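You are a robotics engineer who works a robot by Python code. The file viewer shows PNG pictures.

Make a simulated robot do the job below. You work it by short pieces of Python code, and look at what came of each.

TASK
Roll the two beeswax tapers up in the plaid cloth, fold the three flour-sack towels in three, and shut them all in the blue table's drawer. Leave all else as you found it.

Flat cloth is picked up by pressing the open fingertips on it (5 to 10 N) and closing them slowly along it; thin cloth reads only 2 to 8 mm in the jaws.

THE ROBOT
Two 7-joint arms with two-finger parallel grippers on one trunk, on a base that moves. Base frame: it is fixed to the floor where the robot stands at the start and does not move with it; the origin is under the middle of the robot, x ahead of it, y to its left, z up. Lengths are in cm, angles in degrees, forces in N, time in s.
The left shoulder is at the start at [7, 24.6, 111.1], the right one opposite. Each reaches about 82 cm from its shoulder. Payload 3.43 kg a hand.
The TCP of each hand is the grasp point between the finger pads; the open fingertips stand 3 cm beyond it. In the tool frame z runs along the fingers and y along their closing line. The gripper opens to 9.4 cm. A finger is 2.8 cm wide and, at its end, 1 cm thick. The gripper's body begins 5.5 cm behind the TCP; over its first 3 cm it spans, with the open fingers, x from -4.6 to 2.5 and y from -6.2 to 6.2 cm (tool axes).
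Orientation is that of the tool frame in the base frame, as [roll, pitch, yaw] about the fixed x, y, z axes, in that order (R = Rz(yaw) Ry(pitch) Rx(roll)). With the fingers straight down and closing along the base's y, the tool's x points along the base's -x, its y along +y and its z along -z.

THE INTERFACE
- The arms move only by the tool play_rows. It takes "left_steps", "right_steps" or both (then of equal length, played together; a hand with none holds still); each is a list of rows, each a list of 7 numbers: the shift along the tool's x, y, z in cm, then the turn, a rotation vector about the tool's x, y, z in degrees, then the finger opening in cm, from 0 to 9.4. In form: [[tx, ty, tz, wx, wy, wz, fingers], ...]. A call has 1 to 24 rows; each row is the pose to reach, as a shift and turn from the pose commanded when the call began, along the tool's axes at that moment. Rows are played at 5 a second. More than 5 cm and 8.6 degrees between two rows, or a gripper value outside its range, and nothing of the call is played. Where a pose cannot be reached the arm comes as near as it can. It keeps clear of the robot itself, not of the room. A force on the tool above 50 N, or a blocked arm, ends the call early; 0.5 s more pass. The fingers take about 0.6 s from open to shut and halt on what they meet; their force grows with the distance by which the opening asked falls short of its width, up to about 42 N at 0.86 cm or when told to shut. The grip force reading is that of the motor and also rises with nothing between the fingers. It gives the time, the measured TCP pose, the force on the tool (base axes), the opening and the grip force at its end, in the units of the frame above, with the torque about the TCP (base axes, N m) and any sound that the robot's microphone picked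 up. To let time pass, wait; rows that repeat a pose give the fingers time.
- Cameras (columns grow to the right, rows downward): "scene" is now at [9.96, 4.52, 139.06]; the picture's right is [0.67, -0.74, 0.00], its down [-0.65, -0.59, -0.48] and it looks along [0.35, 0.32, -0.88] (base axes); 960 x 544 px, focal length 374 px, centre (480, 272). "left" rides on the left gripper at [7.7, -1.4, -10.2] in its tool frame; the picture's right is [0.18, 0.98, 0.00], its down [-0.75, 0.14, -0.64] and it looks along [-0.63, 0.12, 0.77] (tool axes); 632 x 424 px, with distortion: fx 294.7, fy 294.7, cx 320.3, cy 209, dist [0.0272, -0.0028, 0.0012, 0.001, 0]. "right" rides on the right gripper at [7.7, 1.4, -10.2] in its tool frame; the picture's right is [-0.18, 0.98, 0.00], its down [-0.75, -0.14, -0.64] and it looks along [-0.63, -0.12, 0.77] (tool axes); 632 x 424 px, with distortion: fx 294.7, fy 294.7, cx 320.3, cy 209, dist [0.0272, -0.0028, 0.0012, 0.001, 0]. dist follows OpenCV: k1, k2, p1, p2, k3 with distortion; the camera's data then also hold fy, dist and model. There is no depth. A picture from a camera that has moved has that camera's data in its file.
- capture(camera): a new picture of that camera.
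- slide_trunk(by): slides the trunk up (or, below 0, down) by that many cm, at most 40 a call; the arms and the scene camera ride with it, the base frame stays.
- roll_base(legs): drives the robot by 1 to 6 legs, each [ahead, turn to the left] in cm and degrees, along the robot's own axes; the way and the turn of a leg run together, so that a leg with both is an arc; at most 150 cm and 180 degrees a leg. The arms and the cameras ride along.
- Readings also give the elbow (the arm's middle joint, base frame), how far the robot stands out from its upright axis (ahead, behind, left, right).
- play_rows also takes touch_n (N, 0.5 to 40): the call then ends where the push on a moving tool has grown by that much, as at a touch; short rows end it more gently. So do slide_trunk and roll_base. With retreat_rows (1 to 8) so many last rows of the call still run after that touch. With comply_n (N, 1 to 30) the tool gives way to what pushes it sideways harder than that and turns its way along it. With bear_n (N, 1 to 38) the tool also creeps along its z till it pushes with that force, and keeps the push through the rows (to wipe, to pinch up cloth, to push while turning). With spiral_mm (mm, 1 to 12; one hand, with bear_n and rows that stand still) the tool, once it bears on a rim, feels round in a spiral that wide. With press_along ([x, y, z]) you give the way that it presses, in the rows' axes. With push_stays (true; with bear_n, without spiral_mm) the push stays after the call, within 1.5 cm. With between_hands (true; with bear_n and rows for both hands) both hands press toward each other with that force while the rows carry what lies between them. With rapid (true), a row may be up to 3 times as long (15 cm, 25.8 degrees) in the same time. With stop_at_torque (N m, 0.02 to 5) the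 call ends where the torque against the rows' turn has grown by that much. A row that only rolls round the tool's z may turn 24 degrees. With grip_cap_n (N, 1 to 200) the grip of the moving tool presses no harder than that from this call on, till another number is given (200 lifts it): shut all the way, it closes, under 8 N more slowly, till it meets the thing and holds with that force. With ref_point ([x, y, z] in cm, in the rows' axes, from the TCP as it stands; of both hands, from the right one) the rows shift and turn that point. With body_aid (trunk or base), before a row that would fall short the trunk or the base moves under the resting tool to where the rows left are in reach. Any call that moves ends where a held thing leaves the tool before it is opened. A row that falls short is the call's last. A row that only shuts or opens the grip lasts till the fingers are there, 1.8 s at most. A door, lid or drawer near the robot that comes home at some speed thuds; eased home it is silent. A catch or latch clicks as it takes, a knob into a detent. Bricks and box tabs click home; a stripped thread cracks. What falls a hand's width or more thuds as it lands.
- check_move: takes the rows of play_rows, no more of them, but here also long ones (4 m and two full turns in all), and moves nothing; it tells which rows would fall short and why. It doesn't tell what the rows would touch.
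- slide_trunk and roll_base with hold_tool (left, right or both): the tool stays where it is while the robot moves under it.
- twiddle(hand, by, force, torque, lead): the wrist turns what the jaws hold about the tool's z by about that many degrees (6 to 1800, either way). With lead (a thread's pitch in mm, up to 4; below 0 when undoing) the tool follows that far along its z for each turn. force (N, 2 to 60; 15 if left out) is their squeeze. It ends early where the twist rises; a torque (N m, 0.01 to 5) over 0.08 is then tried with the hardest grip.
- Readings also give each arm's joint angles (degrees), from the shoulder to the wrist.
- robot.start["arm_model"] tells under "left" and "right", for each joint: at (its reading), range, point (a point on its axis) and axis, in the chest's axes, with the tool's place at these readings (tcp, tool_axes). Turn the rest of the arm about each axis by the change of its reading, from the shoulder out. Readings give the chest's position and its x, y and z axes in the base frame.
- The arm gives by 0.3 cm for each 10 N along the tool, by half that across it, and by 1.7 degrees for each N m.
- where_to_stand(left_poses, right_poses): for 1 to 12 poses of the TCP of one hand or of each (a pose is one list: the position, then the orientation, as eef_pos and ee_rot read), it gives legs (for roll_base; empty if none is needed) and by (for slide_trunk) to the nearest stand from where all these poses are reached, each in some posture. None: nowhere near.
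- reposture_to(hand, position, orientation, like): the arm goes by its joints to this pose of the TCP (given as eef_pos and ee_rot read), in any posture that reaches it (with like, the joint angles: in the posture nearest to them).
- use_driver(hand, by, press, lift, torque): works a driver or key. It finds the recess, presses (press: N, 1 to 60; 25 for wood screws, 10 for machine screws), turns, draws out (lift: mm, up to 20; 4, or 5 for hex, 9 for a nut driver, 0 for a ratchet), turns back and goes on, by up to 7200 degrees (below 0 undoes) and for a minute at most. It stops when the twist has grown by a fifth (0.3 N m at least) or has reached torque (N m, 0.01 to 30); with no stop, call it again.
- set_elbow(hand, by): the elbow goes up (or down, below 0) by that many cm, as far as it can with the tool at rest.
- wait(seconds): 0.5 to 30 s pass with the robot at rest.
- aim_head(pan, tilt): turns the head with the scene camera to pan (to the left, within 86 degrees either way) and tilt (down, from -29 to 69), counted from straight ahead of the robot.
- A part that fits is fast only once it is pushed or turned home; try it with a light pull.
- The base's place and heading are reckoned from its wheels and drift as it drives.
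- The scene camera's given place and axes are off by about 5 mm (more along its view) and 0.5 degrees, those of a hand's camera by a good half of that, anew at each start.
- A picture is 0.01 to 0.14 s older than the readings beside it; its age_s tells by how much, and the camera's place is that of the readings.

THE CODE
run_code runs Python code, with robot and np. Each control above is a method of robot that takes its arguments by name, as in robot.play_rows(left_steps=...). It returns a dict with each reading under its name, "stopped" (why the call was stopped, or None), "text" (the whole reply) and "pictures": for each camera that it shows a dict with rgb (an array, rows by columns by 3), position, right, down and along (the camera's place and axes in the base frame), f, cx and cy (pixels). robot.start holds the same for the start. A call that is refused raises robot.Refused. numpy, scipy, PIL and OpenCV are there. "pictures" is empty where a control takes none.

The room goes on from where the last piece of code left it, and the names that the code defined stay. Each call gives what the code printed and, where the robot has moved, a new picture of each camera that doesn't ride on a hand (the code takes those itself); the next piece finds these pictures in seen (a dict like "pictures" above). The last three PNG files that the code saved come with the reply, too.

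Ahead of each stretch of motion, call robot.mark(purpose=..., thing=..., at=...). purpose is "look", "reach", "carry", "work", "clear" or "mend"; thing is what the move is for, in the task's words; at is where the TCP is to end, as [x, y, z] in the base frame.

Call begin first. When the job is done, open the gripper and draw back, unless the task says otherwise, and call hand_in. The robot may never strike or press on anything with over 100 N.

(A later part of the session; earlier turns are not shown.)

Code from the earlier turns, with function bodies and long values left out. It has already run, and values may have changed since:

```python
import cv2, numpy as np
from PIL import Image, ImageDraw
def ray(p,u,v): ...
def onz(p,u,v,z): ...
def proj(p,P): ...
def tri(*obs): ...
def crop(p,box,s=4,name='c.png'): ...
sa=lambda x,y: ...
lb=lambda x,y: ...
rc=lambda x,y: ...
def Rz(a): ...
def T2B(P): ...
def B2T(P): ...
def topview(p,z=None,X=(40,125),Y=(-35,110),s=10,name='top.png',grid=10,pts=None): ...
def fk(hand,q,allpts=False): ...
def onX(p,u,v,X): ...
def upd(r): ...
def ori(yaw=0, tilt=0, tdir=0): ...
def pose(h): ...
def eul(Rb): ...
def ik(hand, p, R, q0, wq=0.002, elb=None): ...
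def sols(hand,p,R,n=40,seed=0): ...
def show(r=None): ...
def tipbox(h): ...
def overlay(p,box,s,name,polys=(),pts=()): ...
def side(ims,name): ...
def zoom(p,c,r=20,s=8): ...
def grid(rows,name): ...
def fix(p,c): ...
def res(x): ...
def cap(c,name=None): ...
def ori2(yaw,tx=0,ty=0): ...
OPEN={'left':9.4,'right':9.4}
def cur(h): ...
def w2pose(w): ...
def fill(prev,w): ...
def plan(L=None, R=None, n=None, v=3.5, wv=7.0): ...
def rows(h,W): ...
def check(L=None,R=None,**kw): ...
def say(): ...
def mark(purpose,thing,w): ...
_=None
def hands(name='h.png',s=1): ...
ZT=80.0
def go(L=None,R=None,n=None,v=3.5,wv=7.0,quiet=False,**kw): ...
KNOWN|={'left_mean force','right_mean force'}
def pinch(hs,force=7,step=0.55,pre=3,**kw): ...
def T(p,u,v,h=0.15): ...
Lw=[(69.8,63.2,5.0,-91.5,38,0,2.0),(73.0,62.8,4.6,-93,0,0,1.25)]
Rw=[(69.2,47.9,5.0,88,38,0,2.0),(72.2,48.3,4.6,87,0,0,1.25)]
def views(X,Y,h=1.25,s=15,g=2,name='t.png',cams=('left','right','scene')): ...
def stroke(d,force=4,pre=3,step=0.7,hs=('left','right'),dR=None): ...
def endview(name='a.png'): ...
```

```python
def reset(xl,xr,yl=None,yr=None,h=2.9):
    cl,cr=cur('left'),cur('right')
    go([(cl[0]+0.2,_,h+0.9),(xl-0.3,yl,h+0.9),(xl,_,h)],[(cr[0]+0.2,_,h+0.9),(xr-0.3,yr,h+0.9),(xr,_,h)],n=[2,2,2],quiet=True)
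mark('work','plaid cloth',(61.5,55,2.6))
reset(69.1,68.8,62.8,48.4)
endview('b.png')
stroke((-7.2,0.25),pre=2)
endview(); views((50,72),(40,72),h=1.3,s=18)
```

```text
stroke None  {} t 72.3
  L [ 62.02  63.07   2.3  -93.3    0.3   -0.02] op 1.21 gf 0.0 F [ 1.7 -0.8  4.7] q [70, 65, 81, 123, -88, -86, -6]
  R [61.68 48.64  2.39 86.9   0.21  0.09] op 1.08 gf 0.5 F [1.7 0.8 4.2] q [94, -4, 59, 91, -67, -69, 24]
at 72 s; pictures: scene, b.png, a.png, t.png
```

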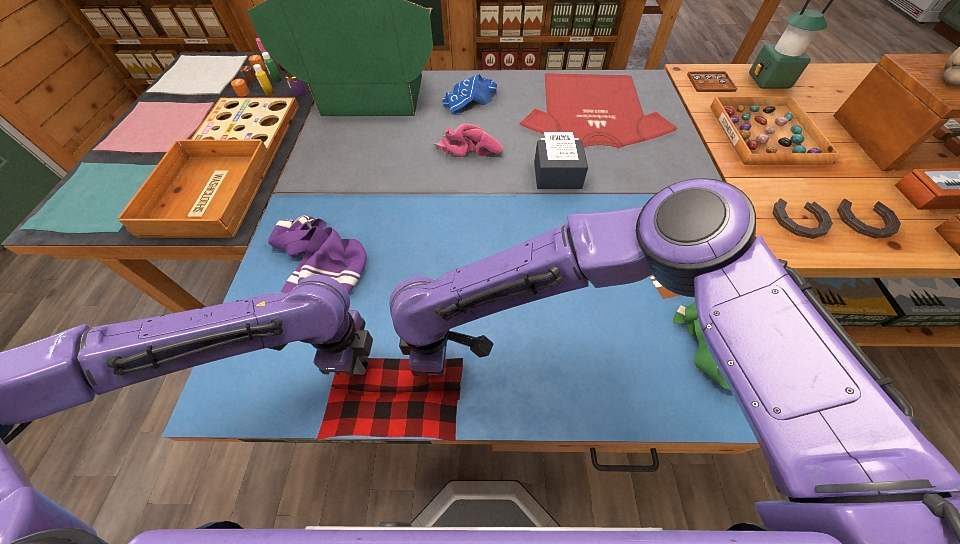

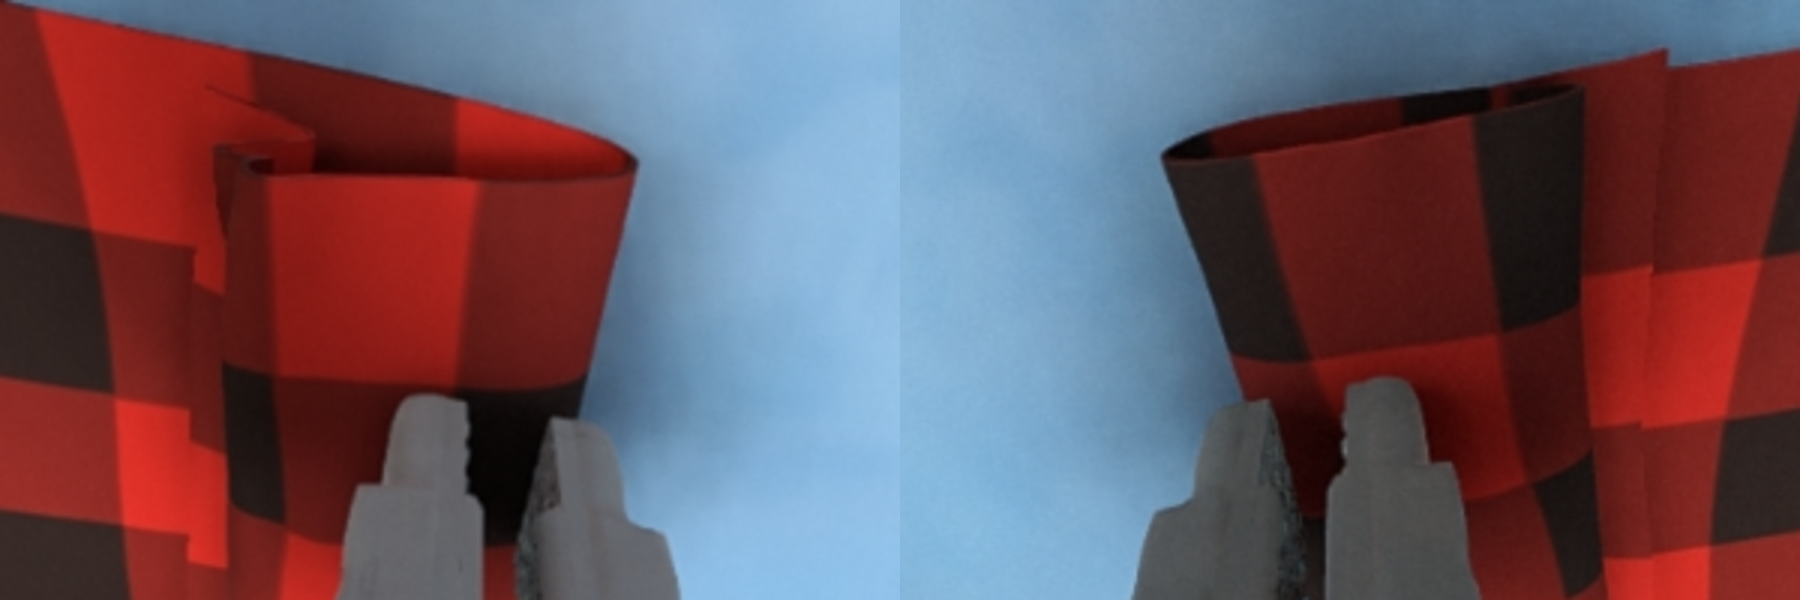

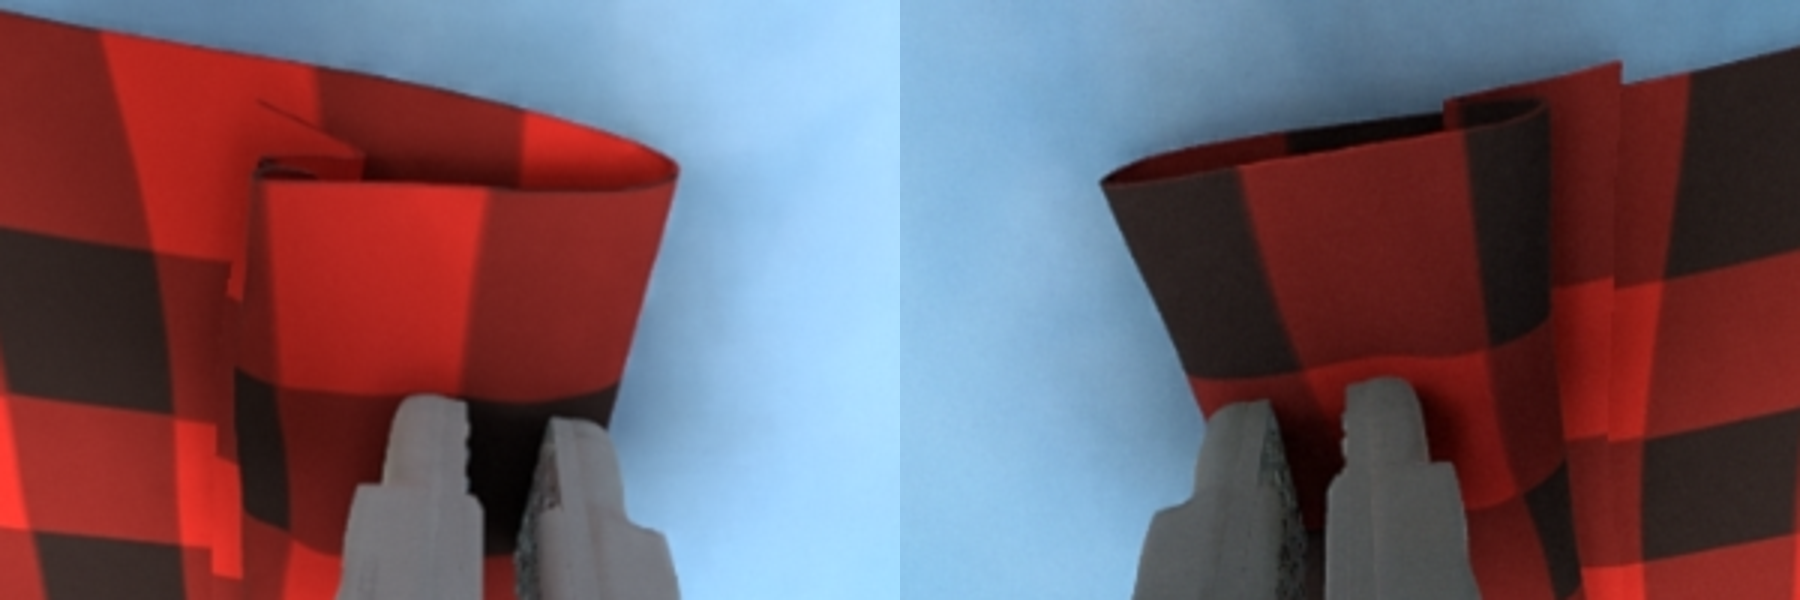

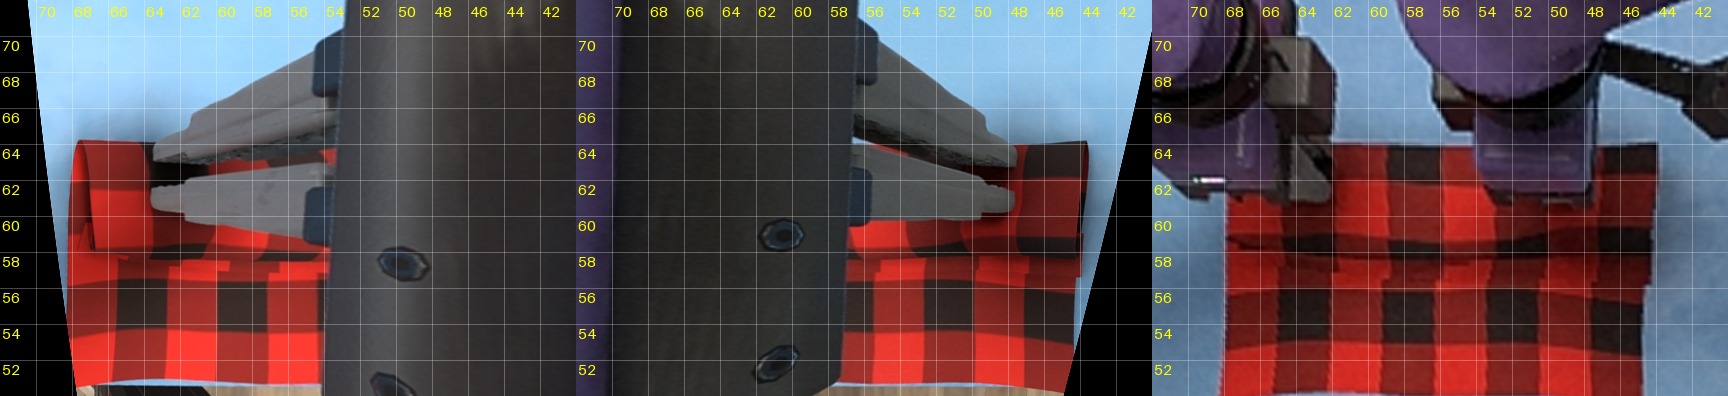

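```python
mark('mend','plaid cloth',(68.5,55,2.6))
go([(61.8,_,3.7),(59.7,63,3.7),(59.5,_,2.9)],[(61.5,_,3.7),(59.5,48.6,3.7),(59.3,_,2.9)],n=[2,2,2],quiet=True)
endview('b.png')
stroke((8.6,-0.2),force=3.5,pre=2,step=0.8)
endview(); views((48,74),(40,72),h=1.3,s=18)
```

```text
stroke None  {} t 77.1
  L [ 67.99  62.88   2.2  -93.3   -0.09   0.21] op 1.21 gf 0.1 F [-0.2  0.1  0.5] q [73, 57, 81, 110, -82, -86, -12]
  R [67.84 48.43  2.41 87.   -0.2   0.01] op 1.08 gf 0.4 F [-1.1 -0.4  2.9] q [92, -4, 59, 78, -61, -71, 12]
at 77 s; pictures: scene, b.png, a.png, t.png
```

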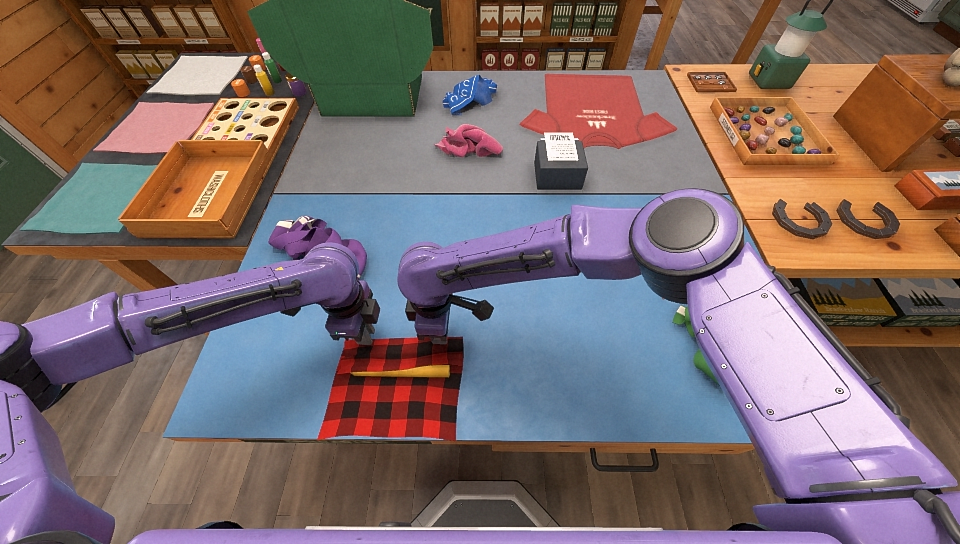

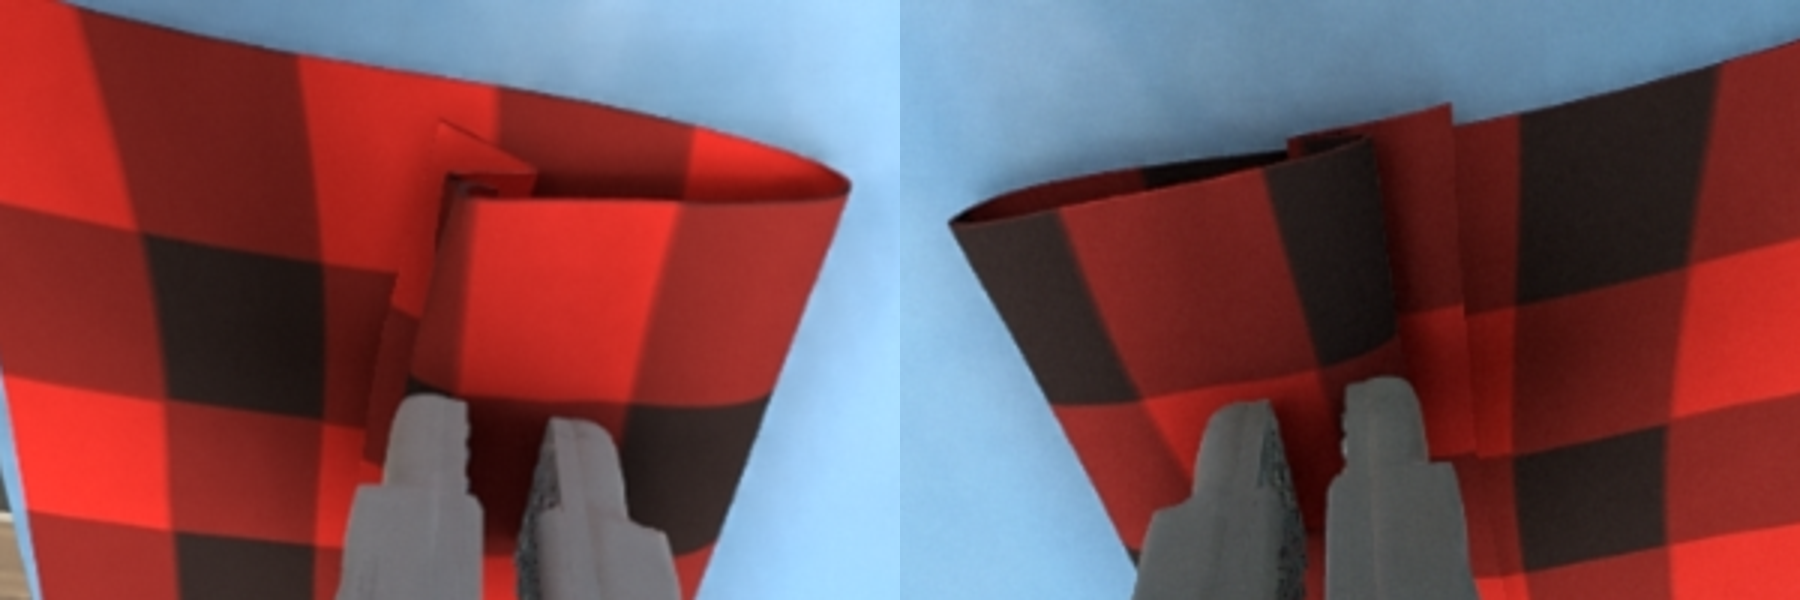

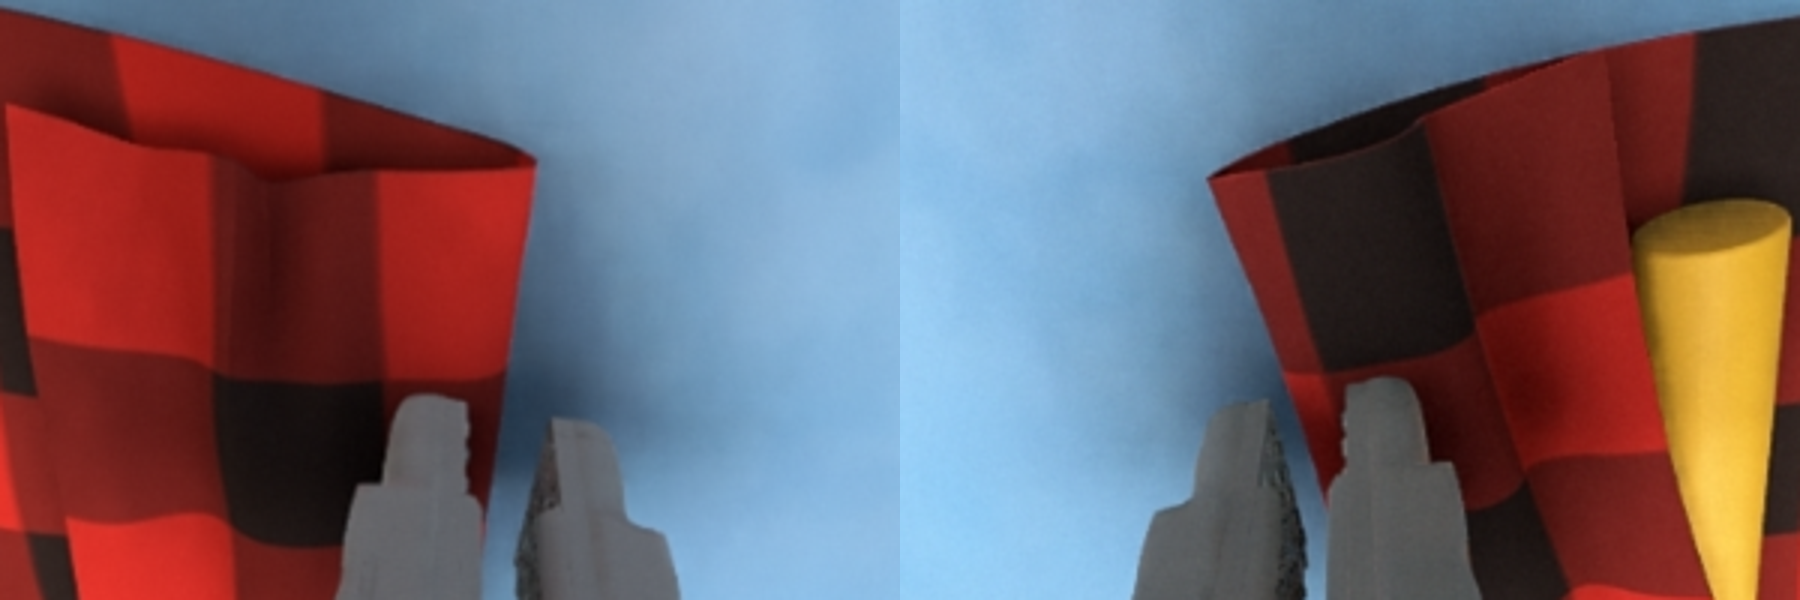

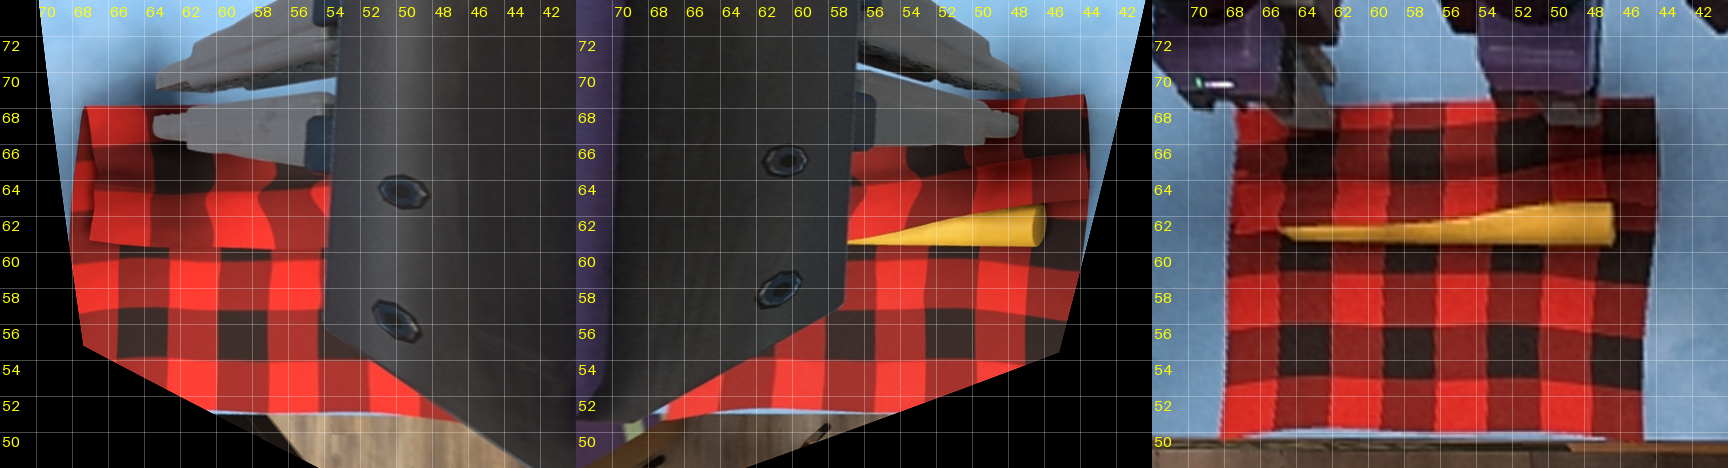

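```python
mark('mend','beeswax tapers',(66.3,55,0.5))
go([(67.8,_,3.8,-91),(64.2,62.3,3.8,-90,0,0,9.0),(64.2,_,0.5)],[(67.8,_,3.8,89),(64.4,48.6,3.8,90,0,0,9.2),(64.4,_,0.5)],n=[2,4,4])
endview('b.png')
```

```text
t 79.8 rows 10
  L [ 64.23  62.29   0.4  -89.9   -0.     0.1 ] op 8.99 gf 0.0 F [ 0.5 -0.6  0.1] q [70, 60, 79, 116, -88, -83, -4]
  R [64.39 48.65  0.41 90.   -0.2   0.  ] op 9.21 gf 0.0 F [0.5 0.1 1.2] q [91, -5, 57, 83, -65, -67, 15]
at 80 s; pictures: scene, b.png
```

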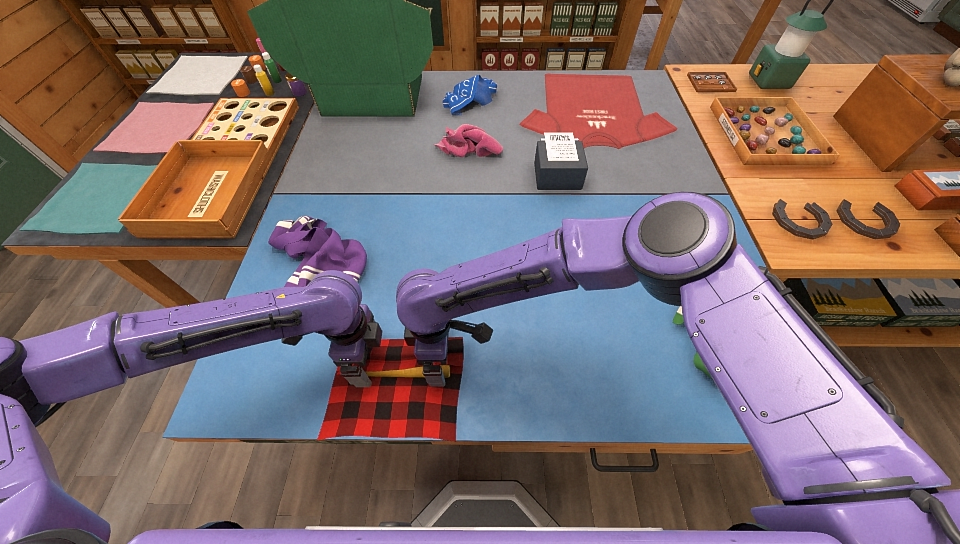

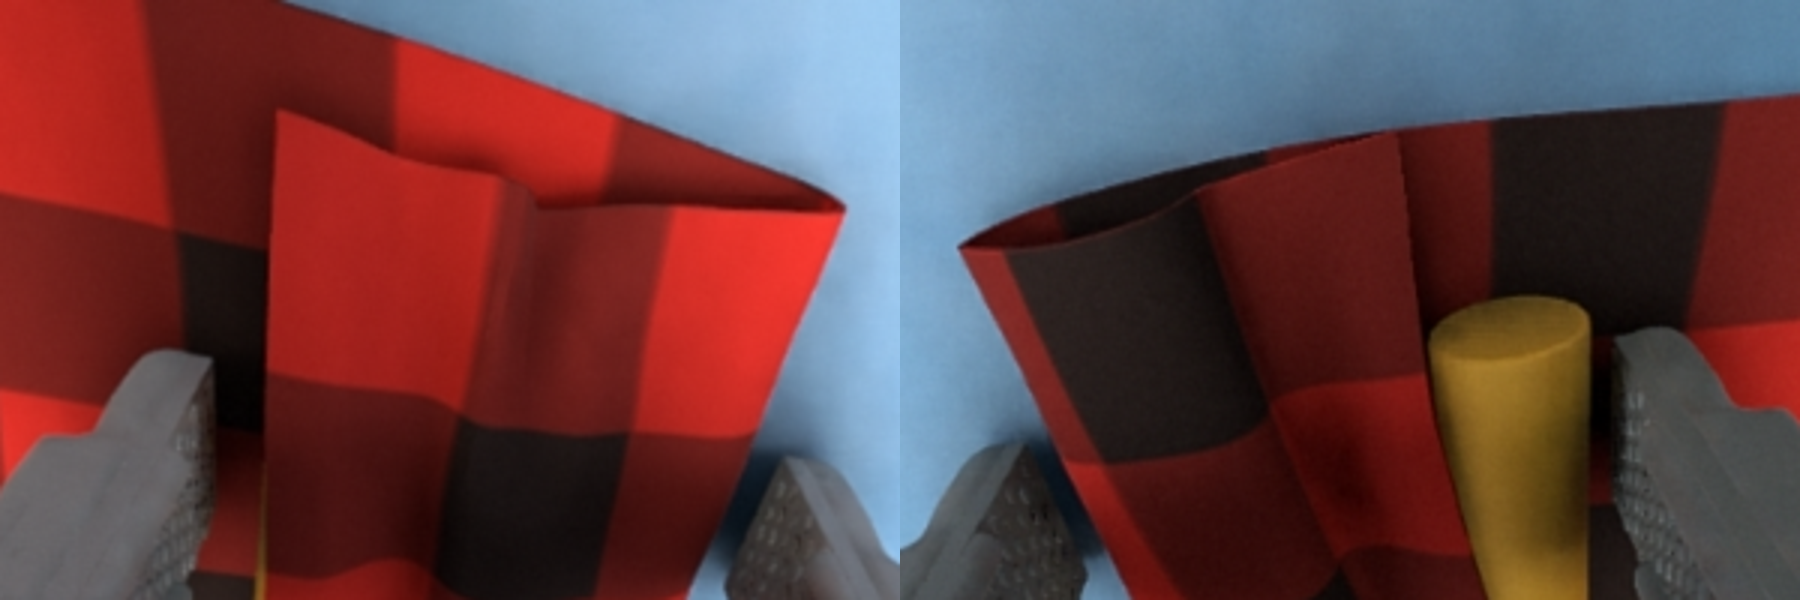

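```python
go([(65.3,_,0.45,_,_,_,6.6)],[(65.6,_,0.45,_,_,_,6.6)],n=[3],grip_cap_n=8)
endview('b.png'); views((48,74),(40,72),h=1.3,s=18)
```

```text
t 80.9 rows 3
  L [ 65.27  62.26   0.5  -89.9   -0.1    0.1 ] op 7.41 gf 0.1 F [-0.5 -0.8  0.1] q [71, 59, 79, 114, -87, -83, -6]
  R [65.57 48.63  0.41 90.1  -0.2  -0.1 ] op 7.72 gf 0.0 F [-0.  -0.1  0.1] q [90, -5, 58, 81, -65, -69, 13]
at 82 s; pictures: scene, b.png, t.png
```

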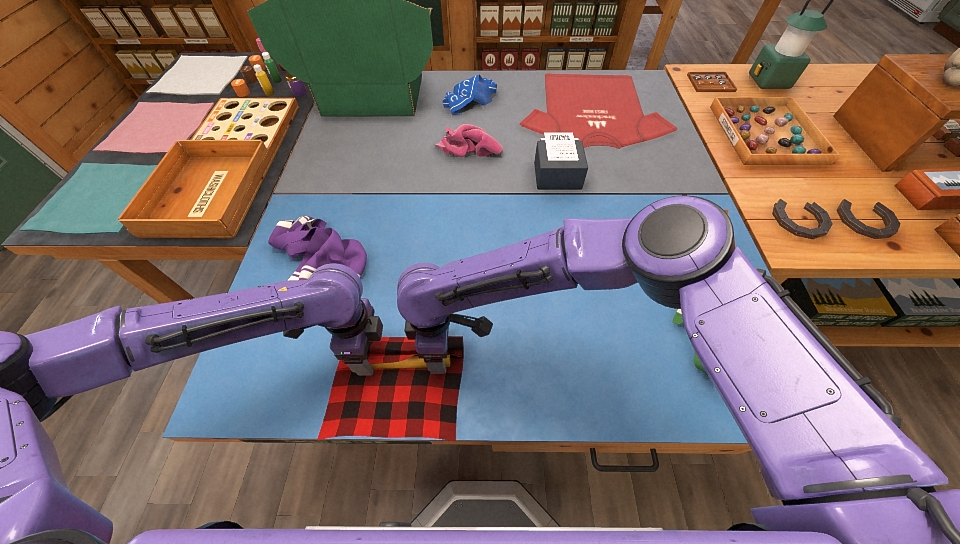

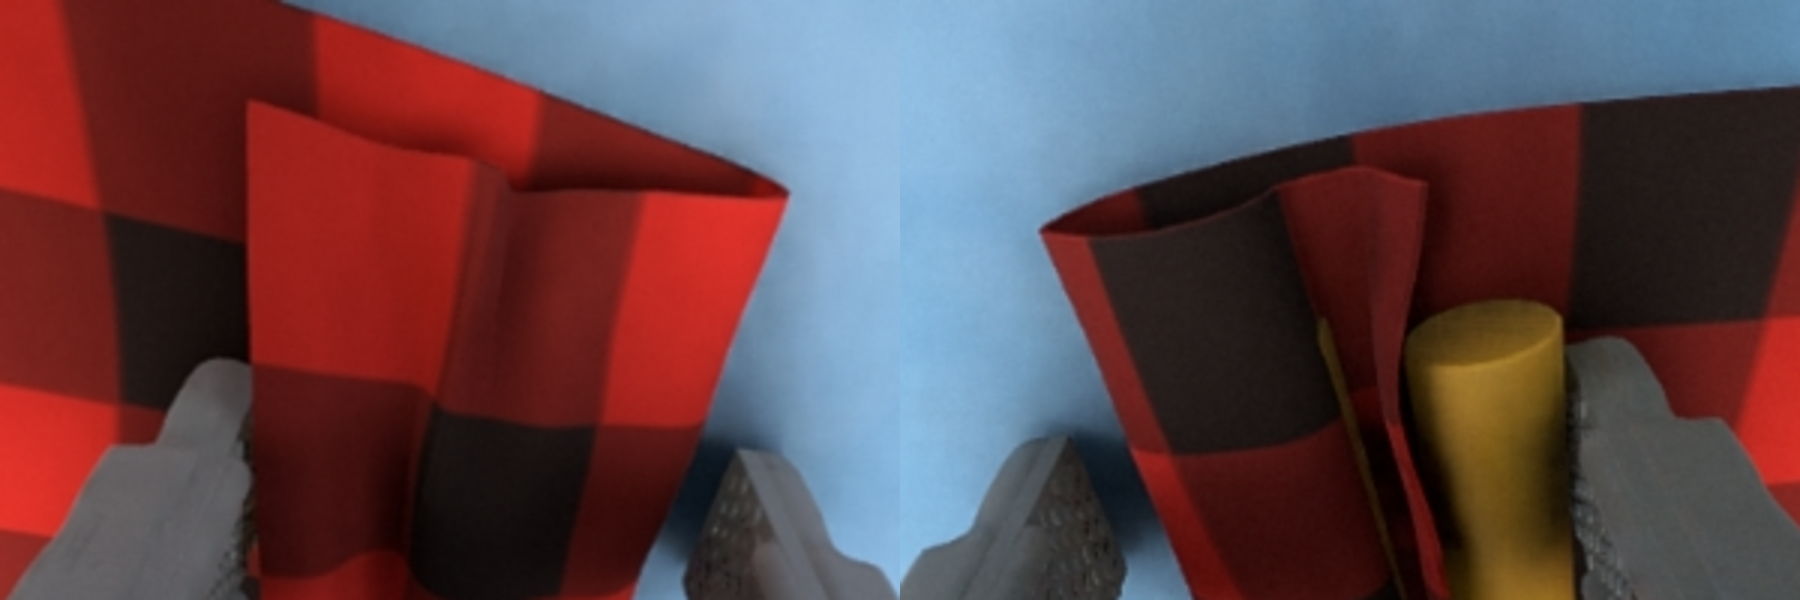

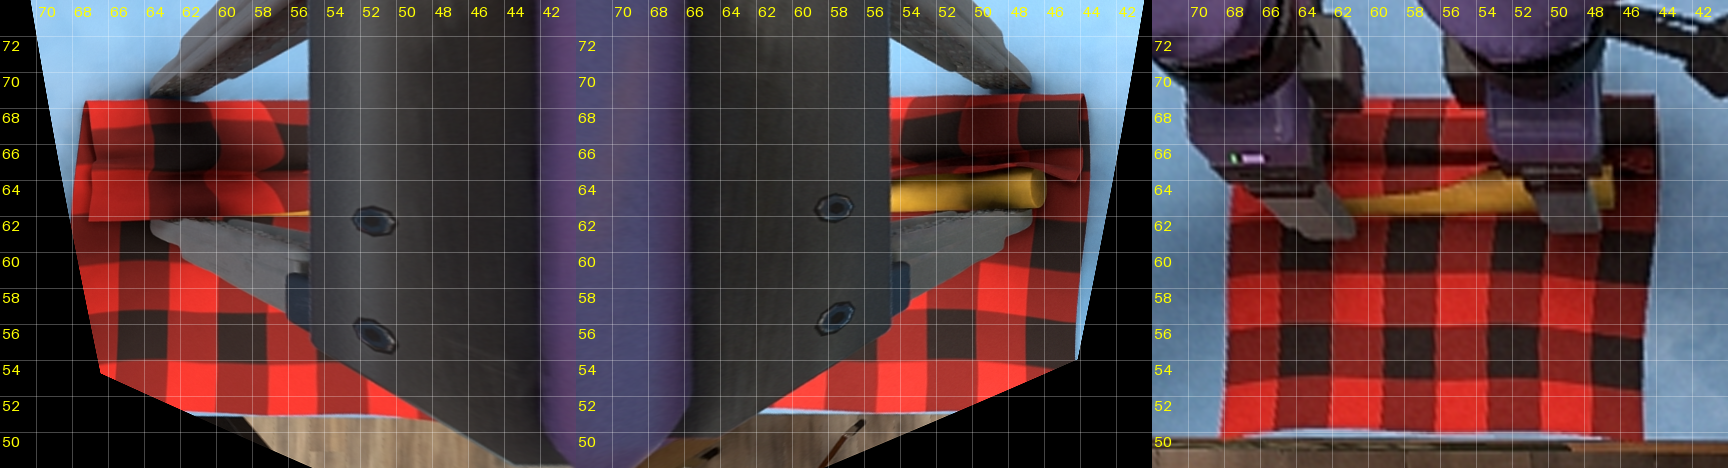

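```python
go([(66.3,_,0.5,_,_,_,4.6),(_,_,_,_,_,_,4.0),()],[(66.5,_,0.5,_,_,_,4.6),(_,_,_,_,_,_,4.0),()],n=[4,1,2])
endview('b.png'); views((48,74),(40,72),h=1.3,s=18)
```

```text
t 89.0 rows 7
  L [ 66.33  62.24   0.51 -89.6   -0.    -0.  ] op 4.28 gf 8.5 F [ 1.2 -0.5  0.6] q [72, 57, 79, 112, -86, -83, -7]
  R [66.55 48.64  0.51 90.1  -0.1  -0.2 ] op 4.62 gf 8.6 F [-1.6  0.5  0. ] q [90, -5, 58, 79, -64, -69, 11]
at 90 s; pictures: scene, b.png, t.png
```

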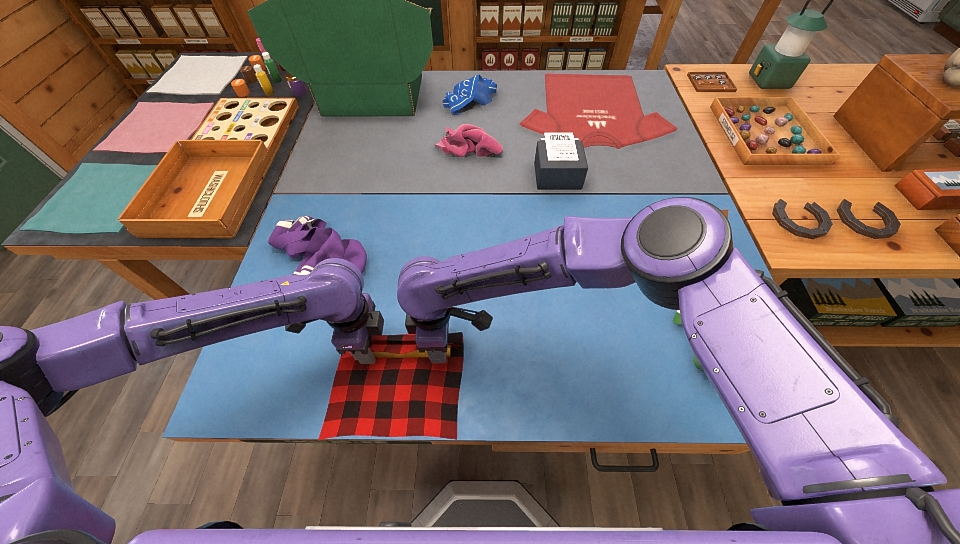

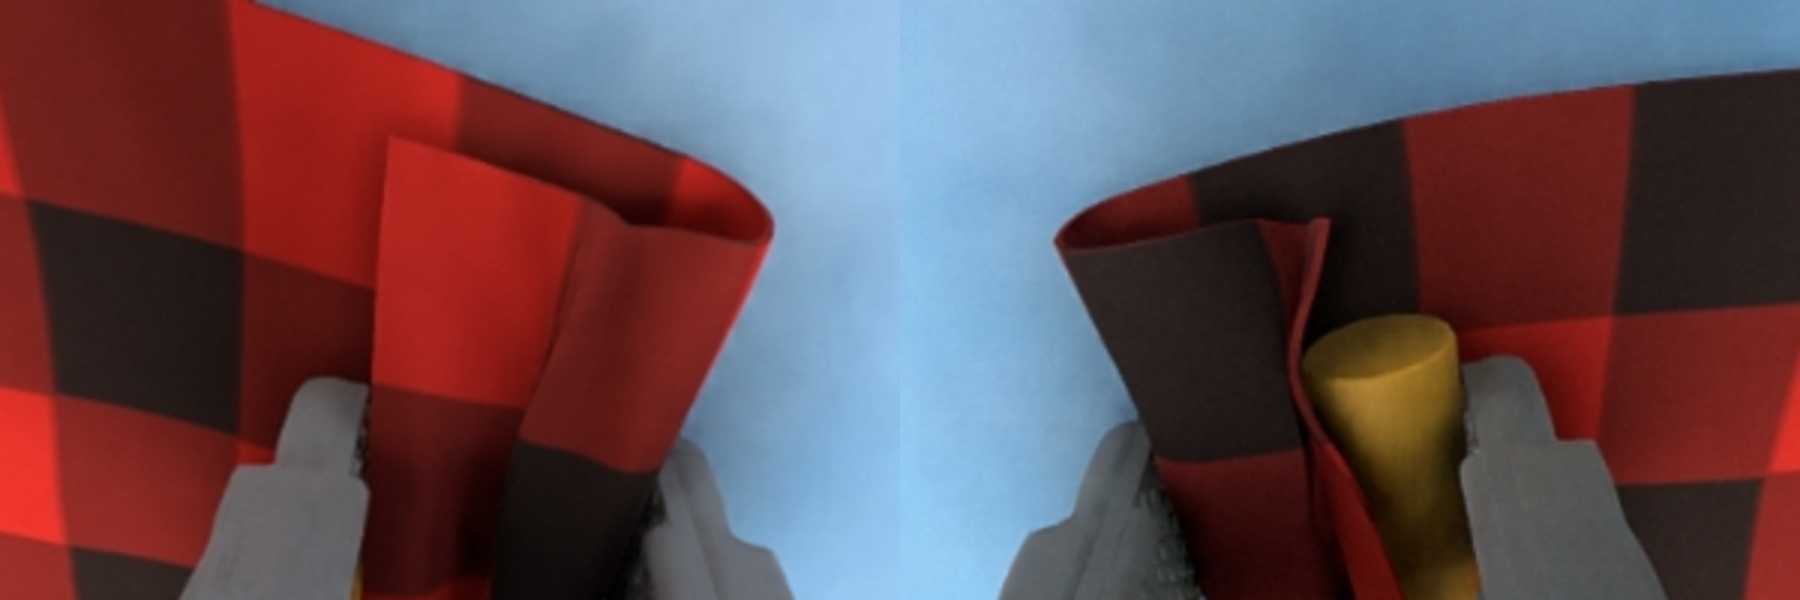

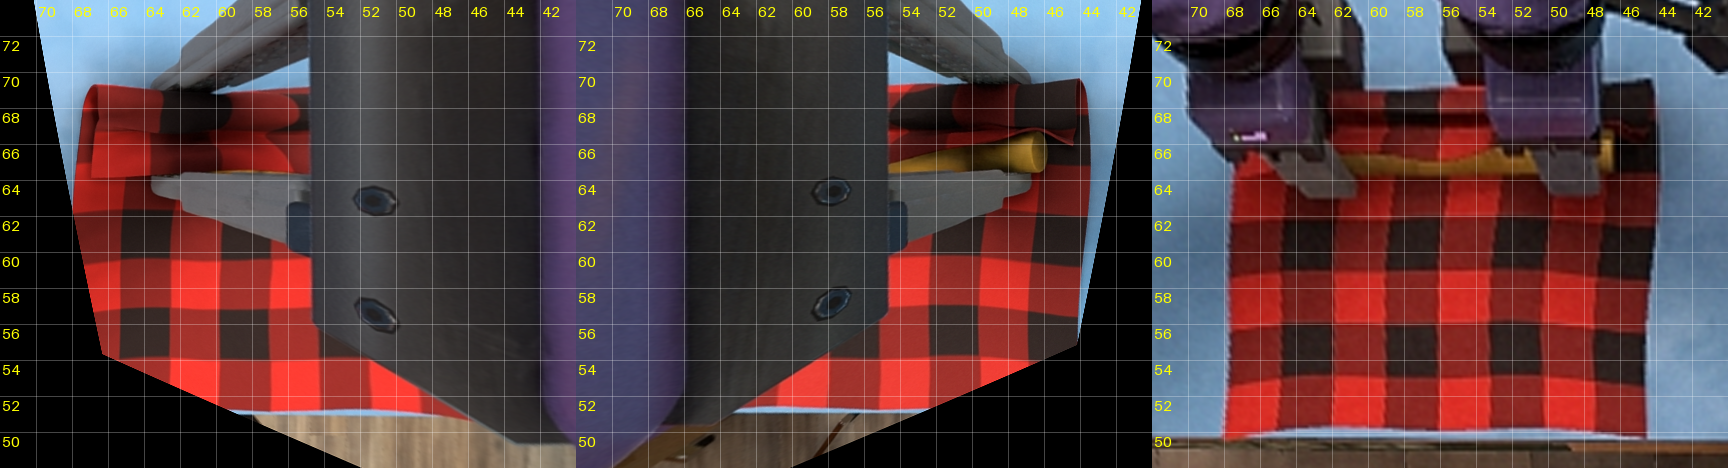

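```python
mark('clear','plaid cloth',(66,55,4))
go([(_,_,0.55,_,_,_,5.8),(66.2,_,3.8),(58,63.5,4.5,_,_,_,4.2),(52.7,64,2.2,-90,0,0,3.8)],[(_,_,0.55,_,_,_,6.0),(66.4,_,3.8),(58,49,4.5,_,_,_,4.2),(52.6,49.1,2.2,90,0,0,3.8)],n=[2,3,3,3],grip_cap_n=200)
hands(s=1.3); views((46,72),(40,72),h=0.1,s=18)
```

```text
t 93.0 rows 11
  L [ 52.68  64.13   2.19 -90.1    0.4   -0.1 ] op 3.88 gf 0.0 F [ 0.2 -0.2  0.5] q [68, 77, 73, 140, -100, -83, 3]
  R [52.55 49.15  2.15 90.2   0.3   0.1 ] op 3.84 gf 0.1 F [-0.1  0.1  0.8] q [99, -10, 56, 104, -72, -63, 38]
at 93 s; pictures: scene, h.png, t.png
```

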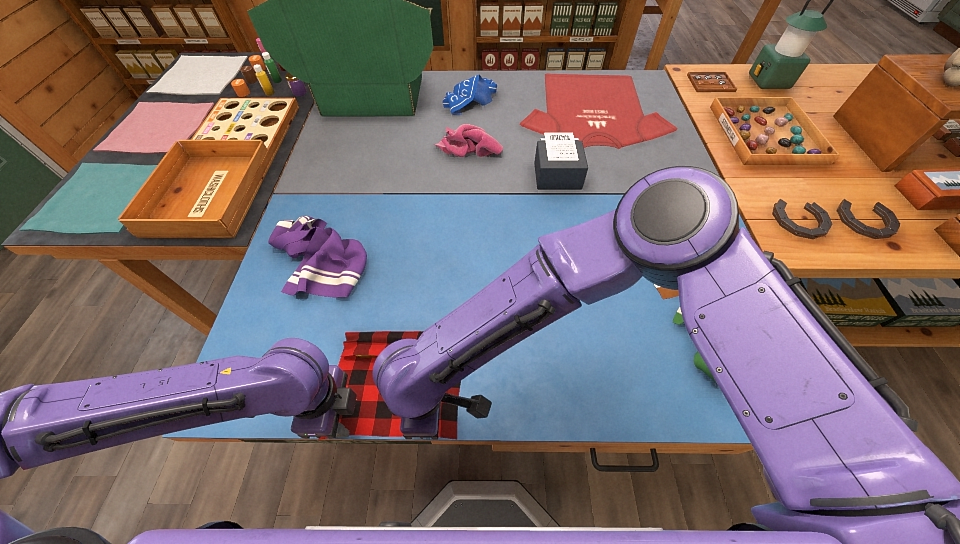

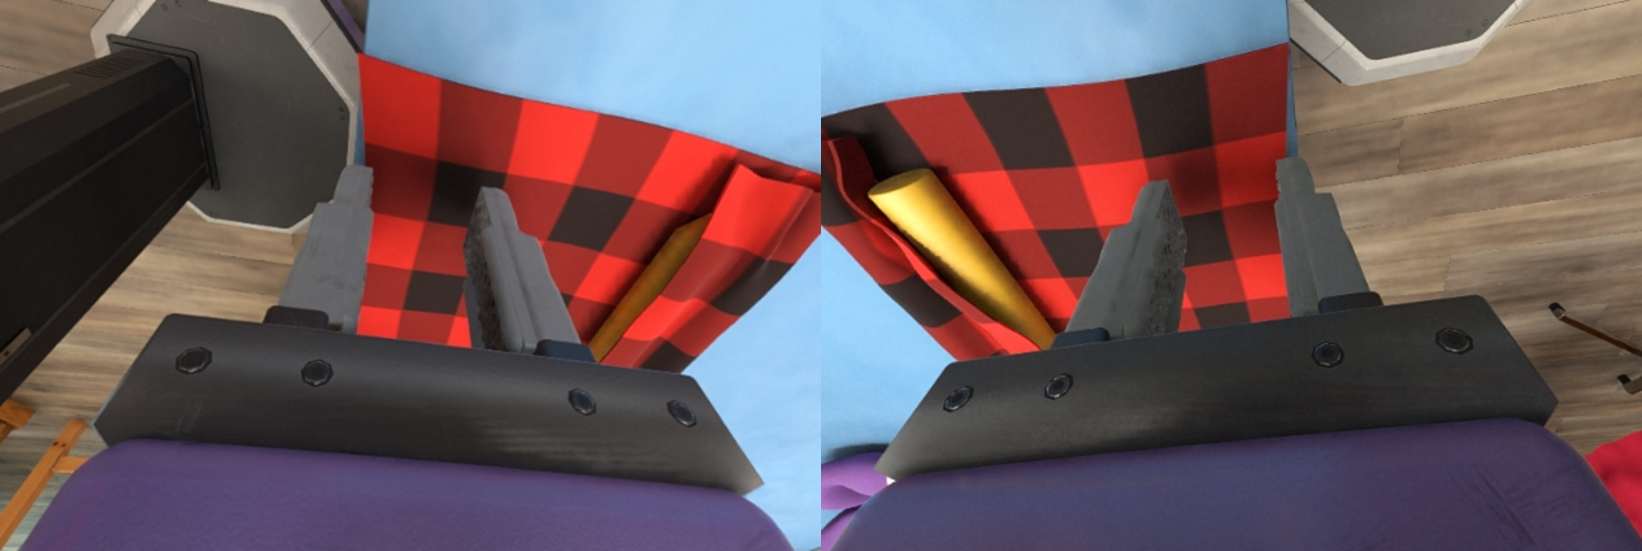

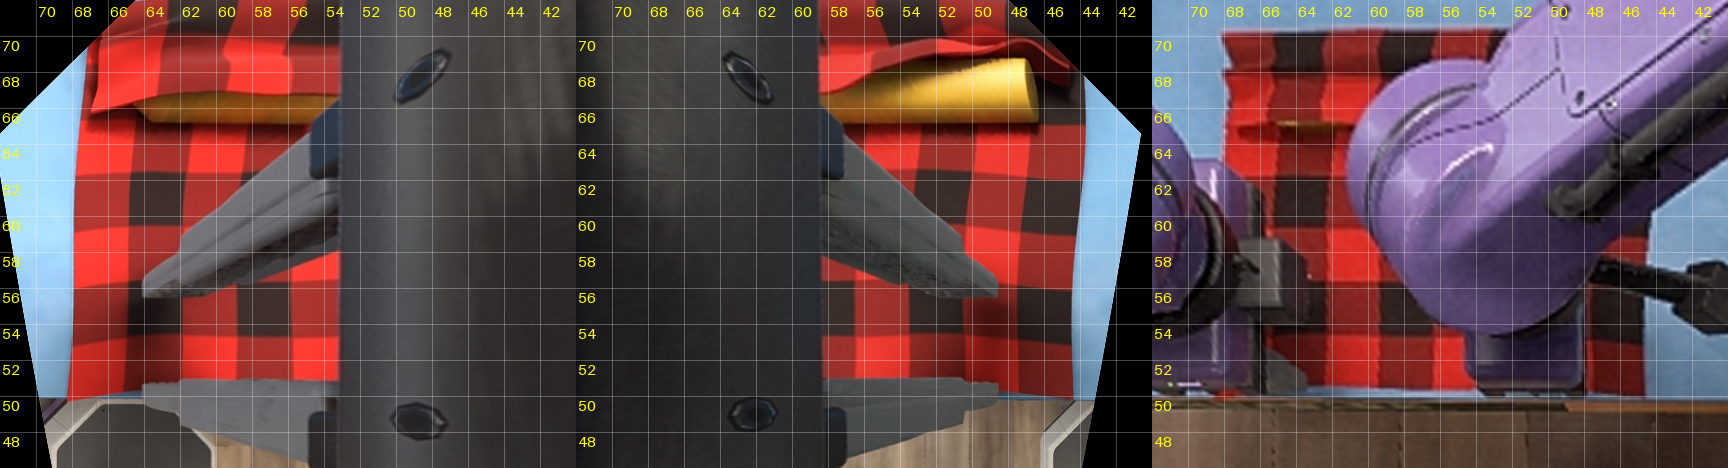

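```python
go([(52.95,64,0.4)],[(52.9,49.0,0.4)],n=[3],quiet=True)
mark('work','plaid cloth',(52.9,56,0))
pinch(['left','right'],force=6,step=1.0,pre=2)
endview()
```

```text
pinch None  {} t 105.6
  L [ 52.98  63.91   0.18 -90.2    0.3   -0.  ] op 0.19 gf 41.6 F [0.8 0.2 5.7] q [67, 74, 71, 136, -103, -81, 3]
  R [52.85 49.    0.15 89.5   0.    0.4 ] op 0.22 gf 15.5 F [-0.1  0.4  6.2] q [97, -10, 54, 101, -74, -60, 37]
at 106 s; pictures: scene, a.png
```

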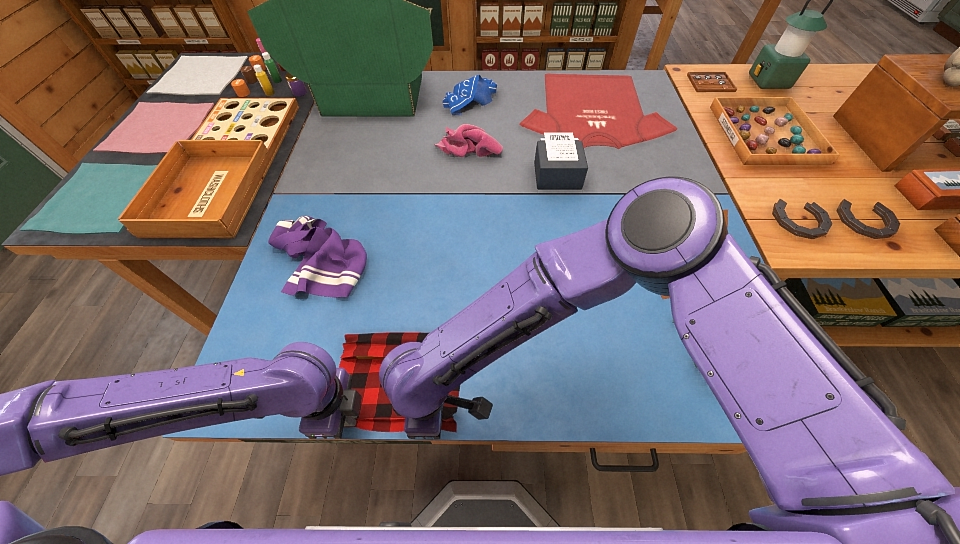

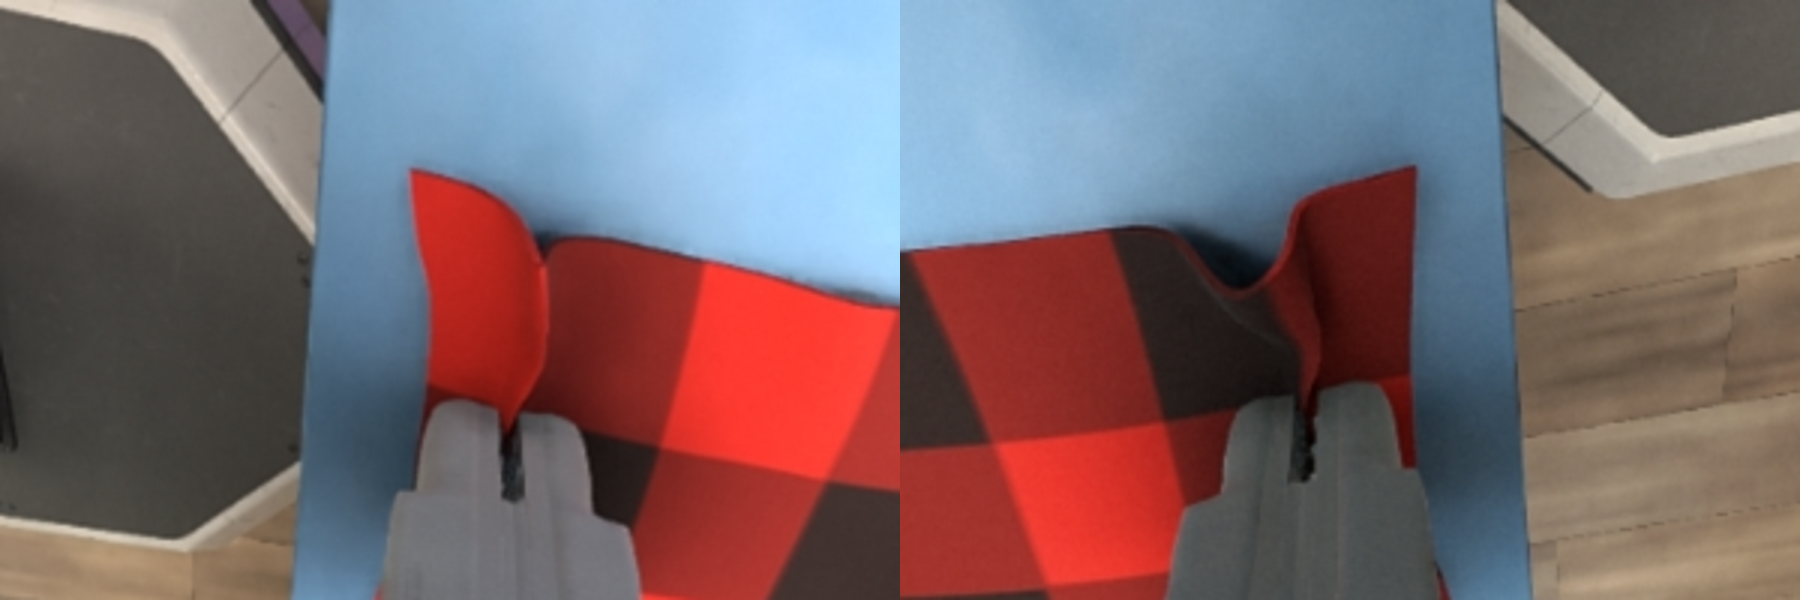

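```python
hands(s=1.3); views((48,74),(40,72),h=1.25,s=18)
```

```text
at 106 s; pictures: h.png, t.png
```

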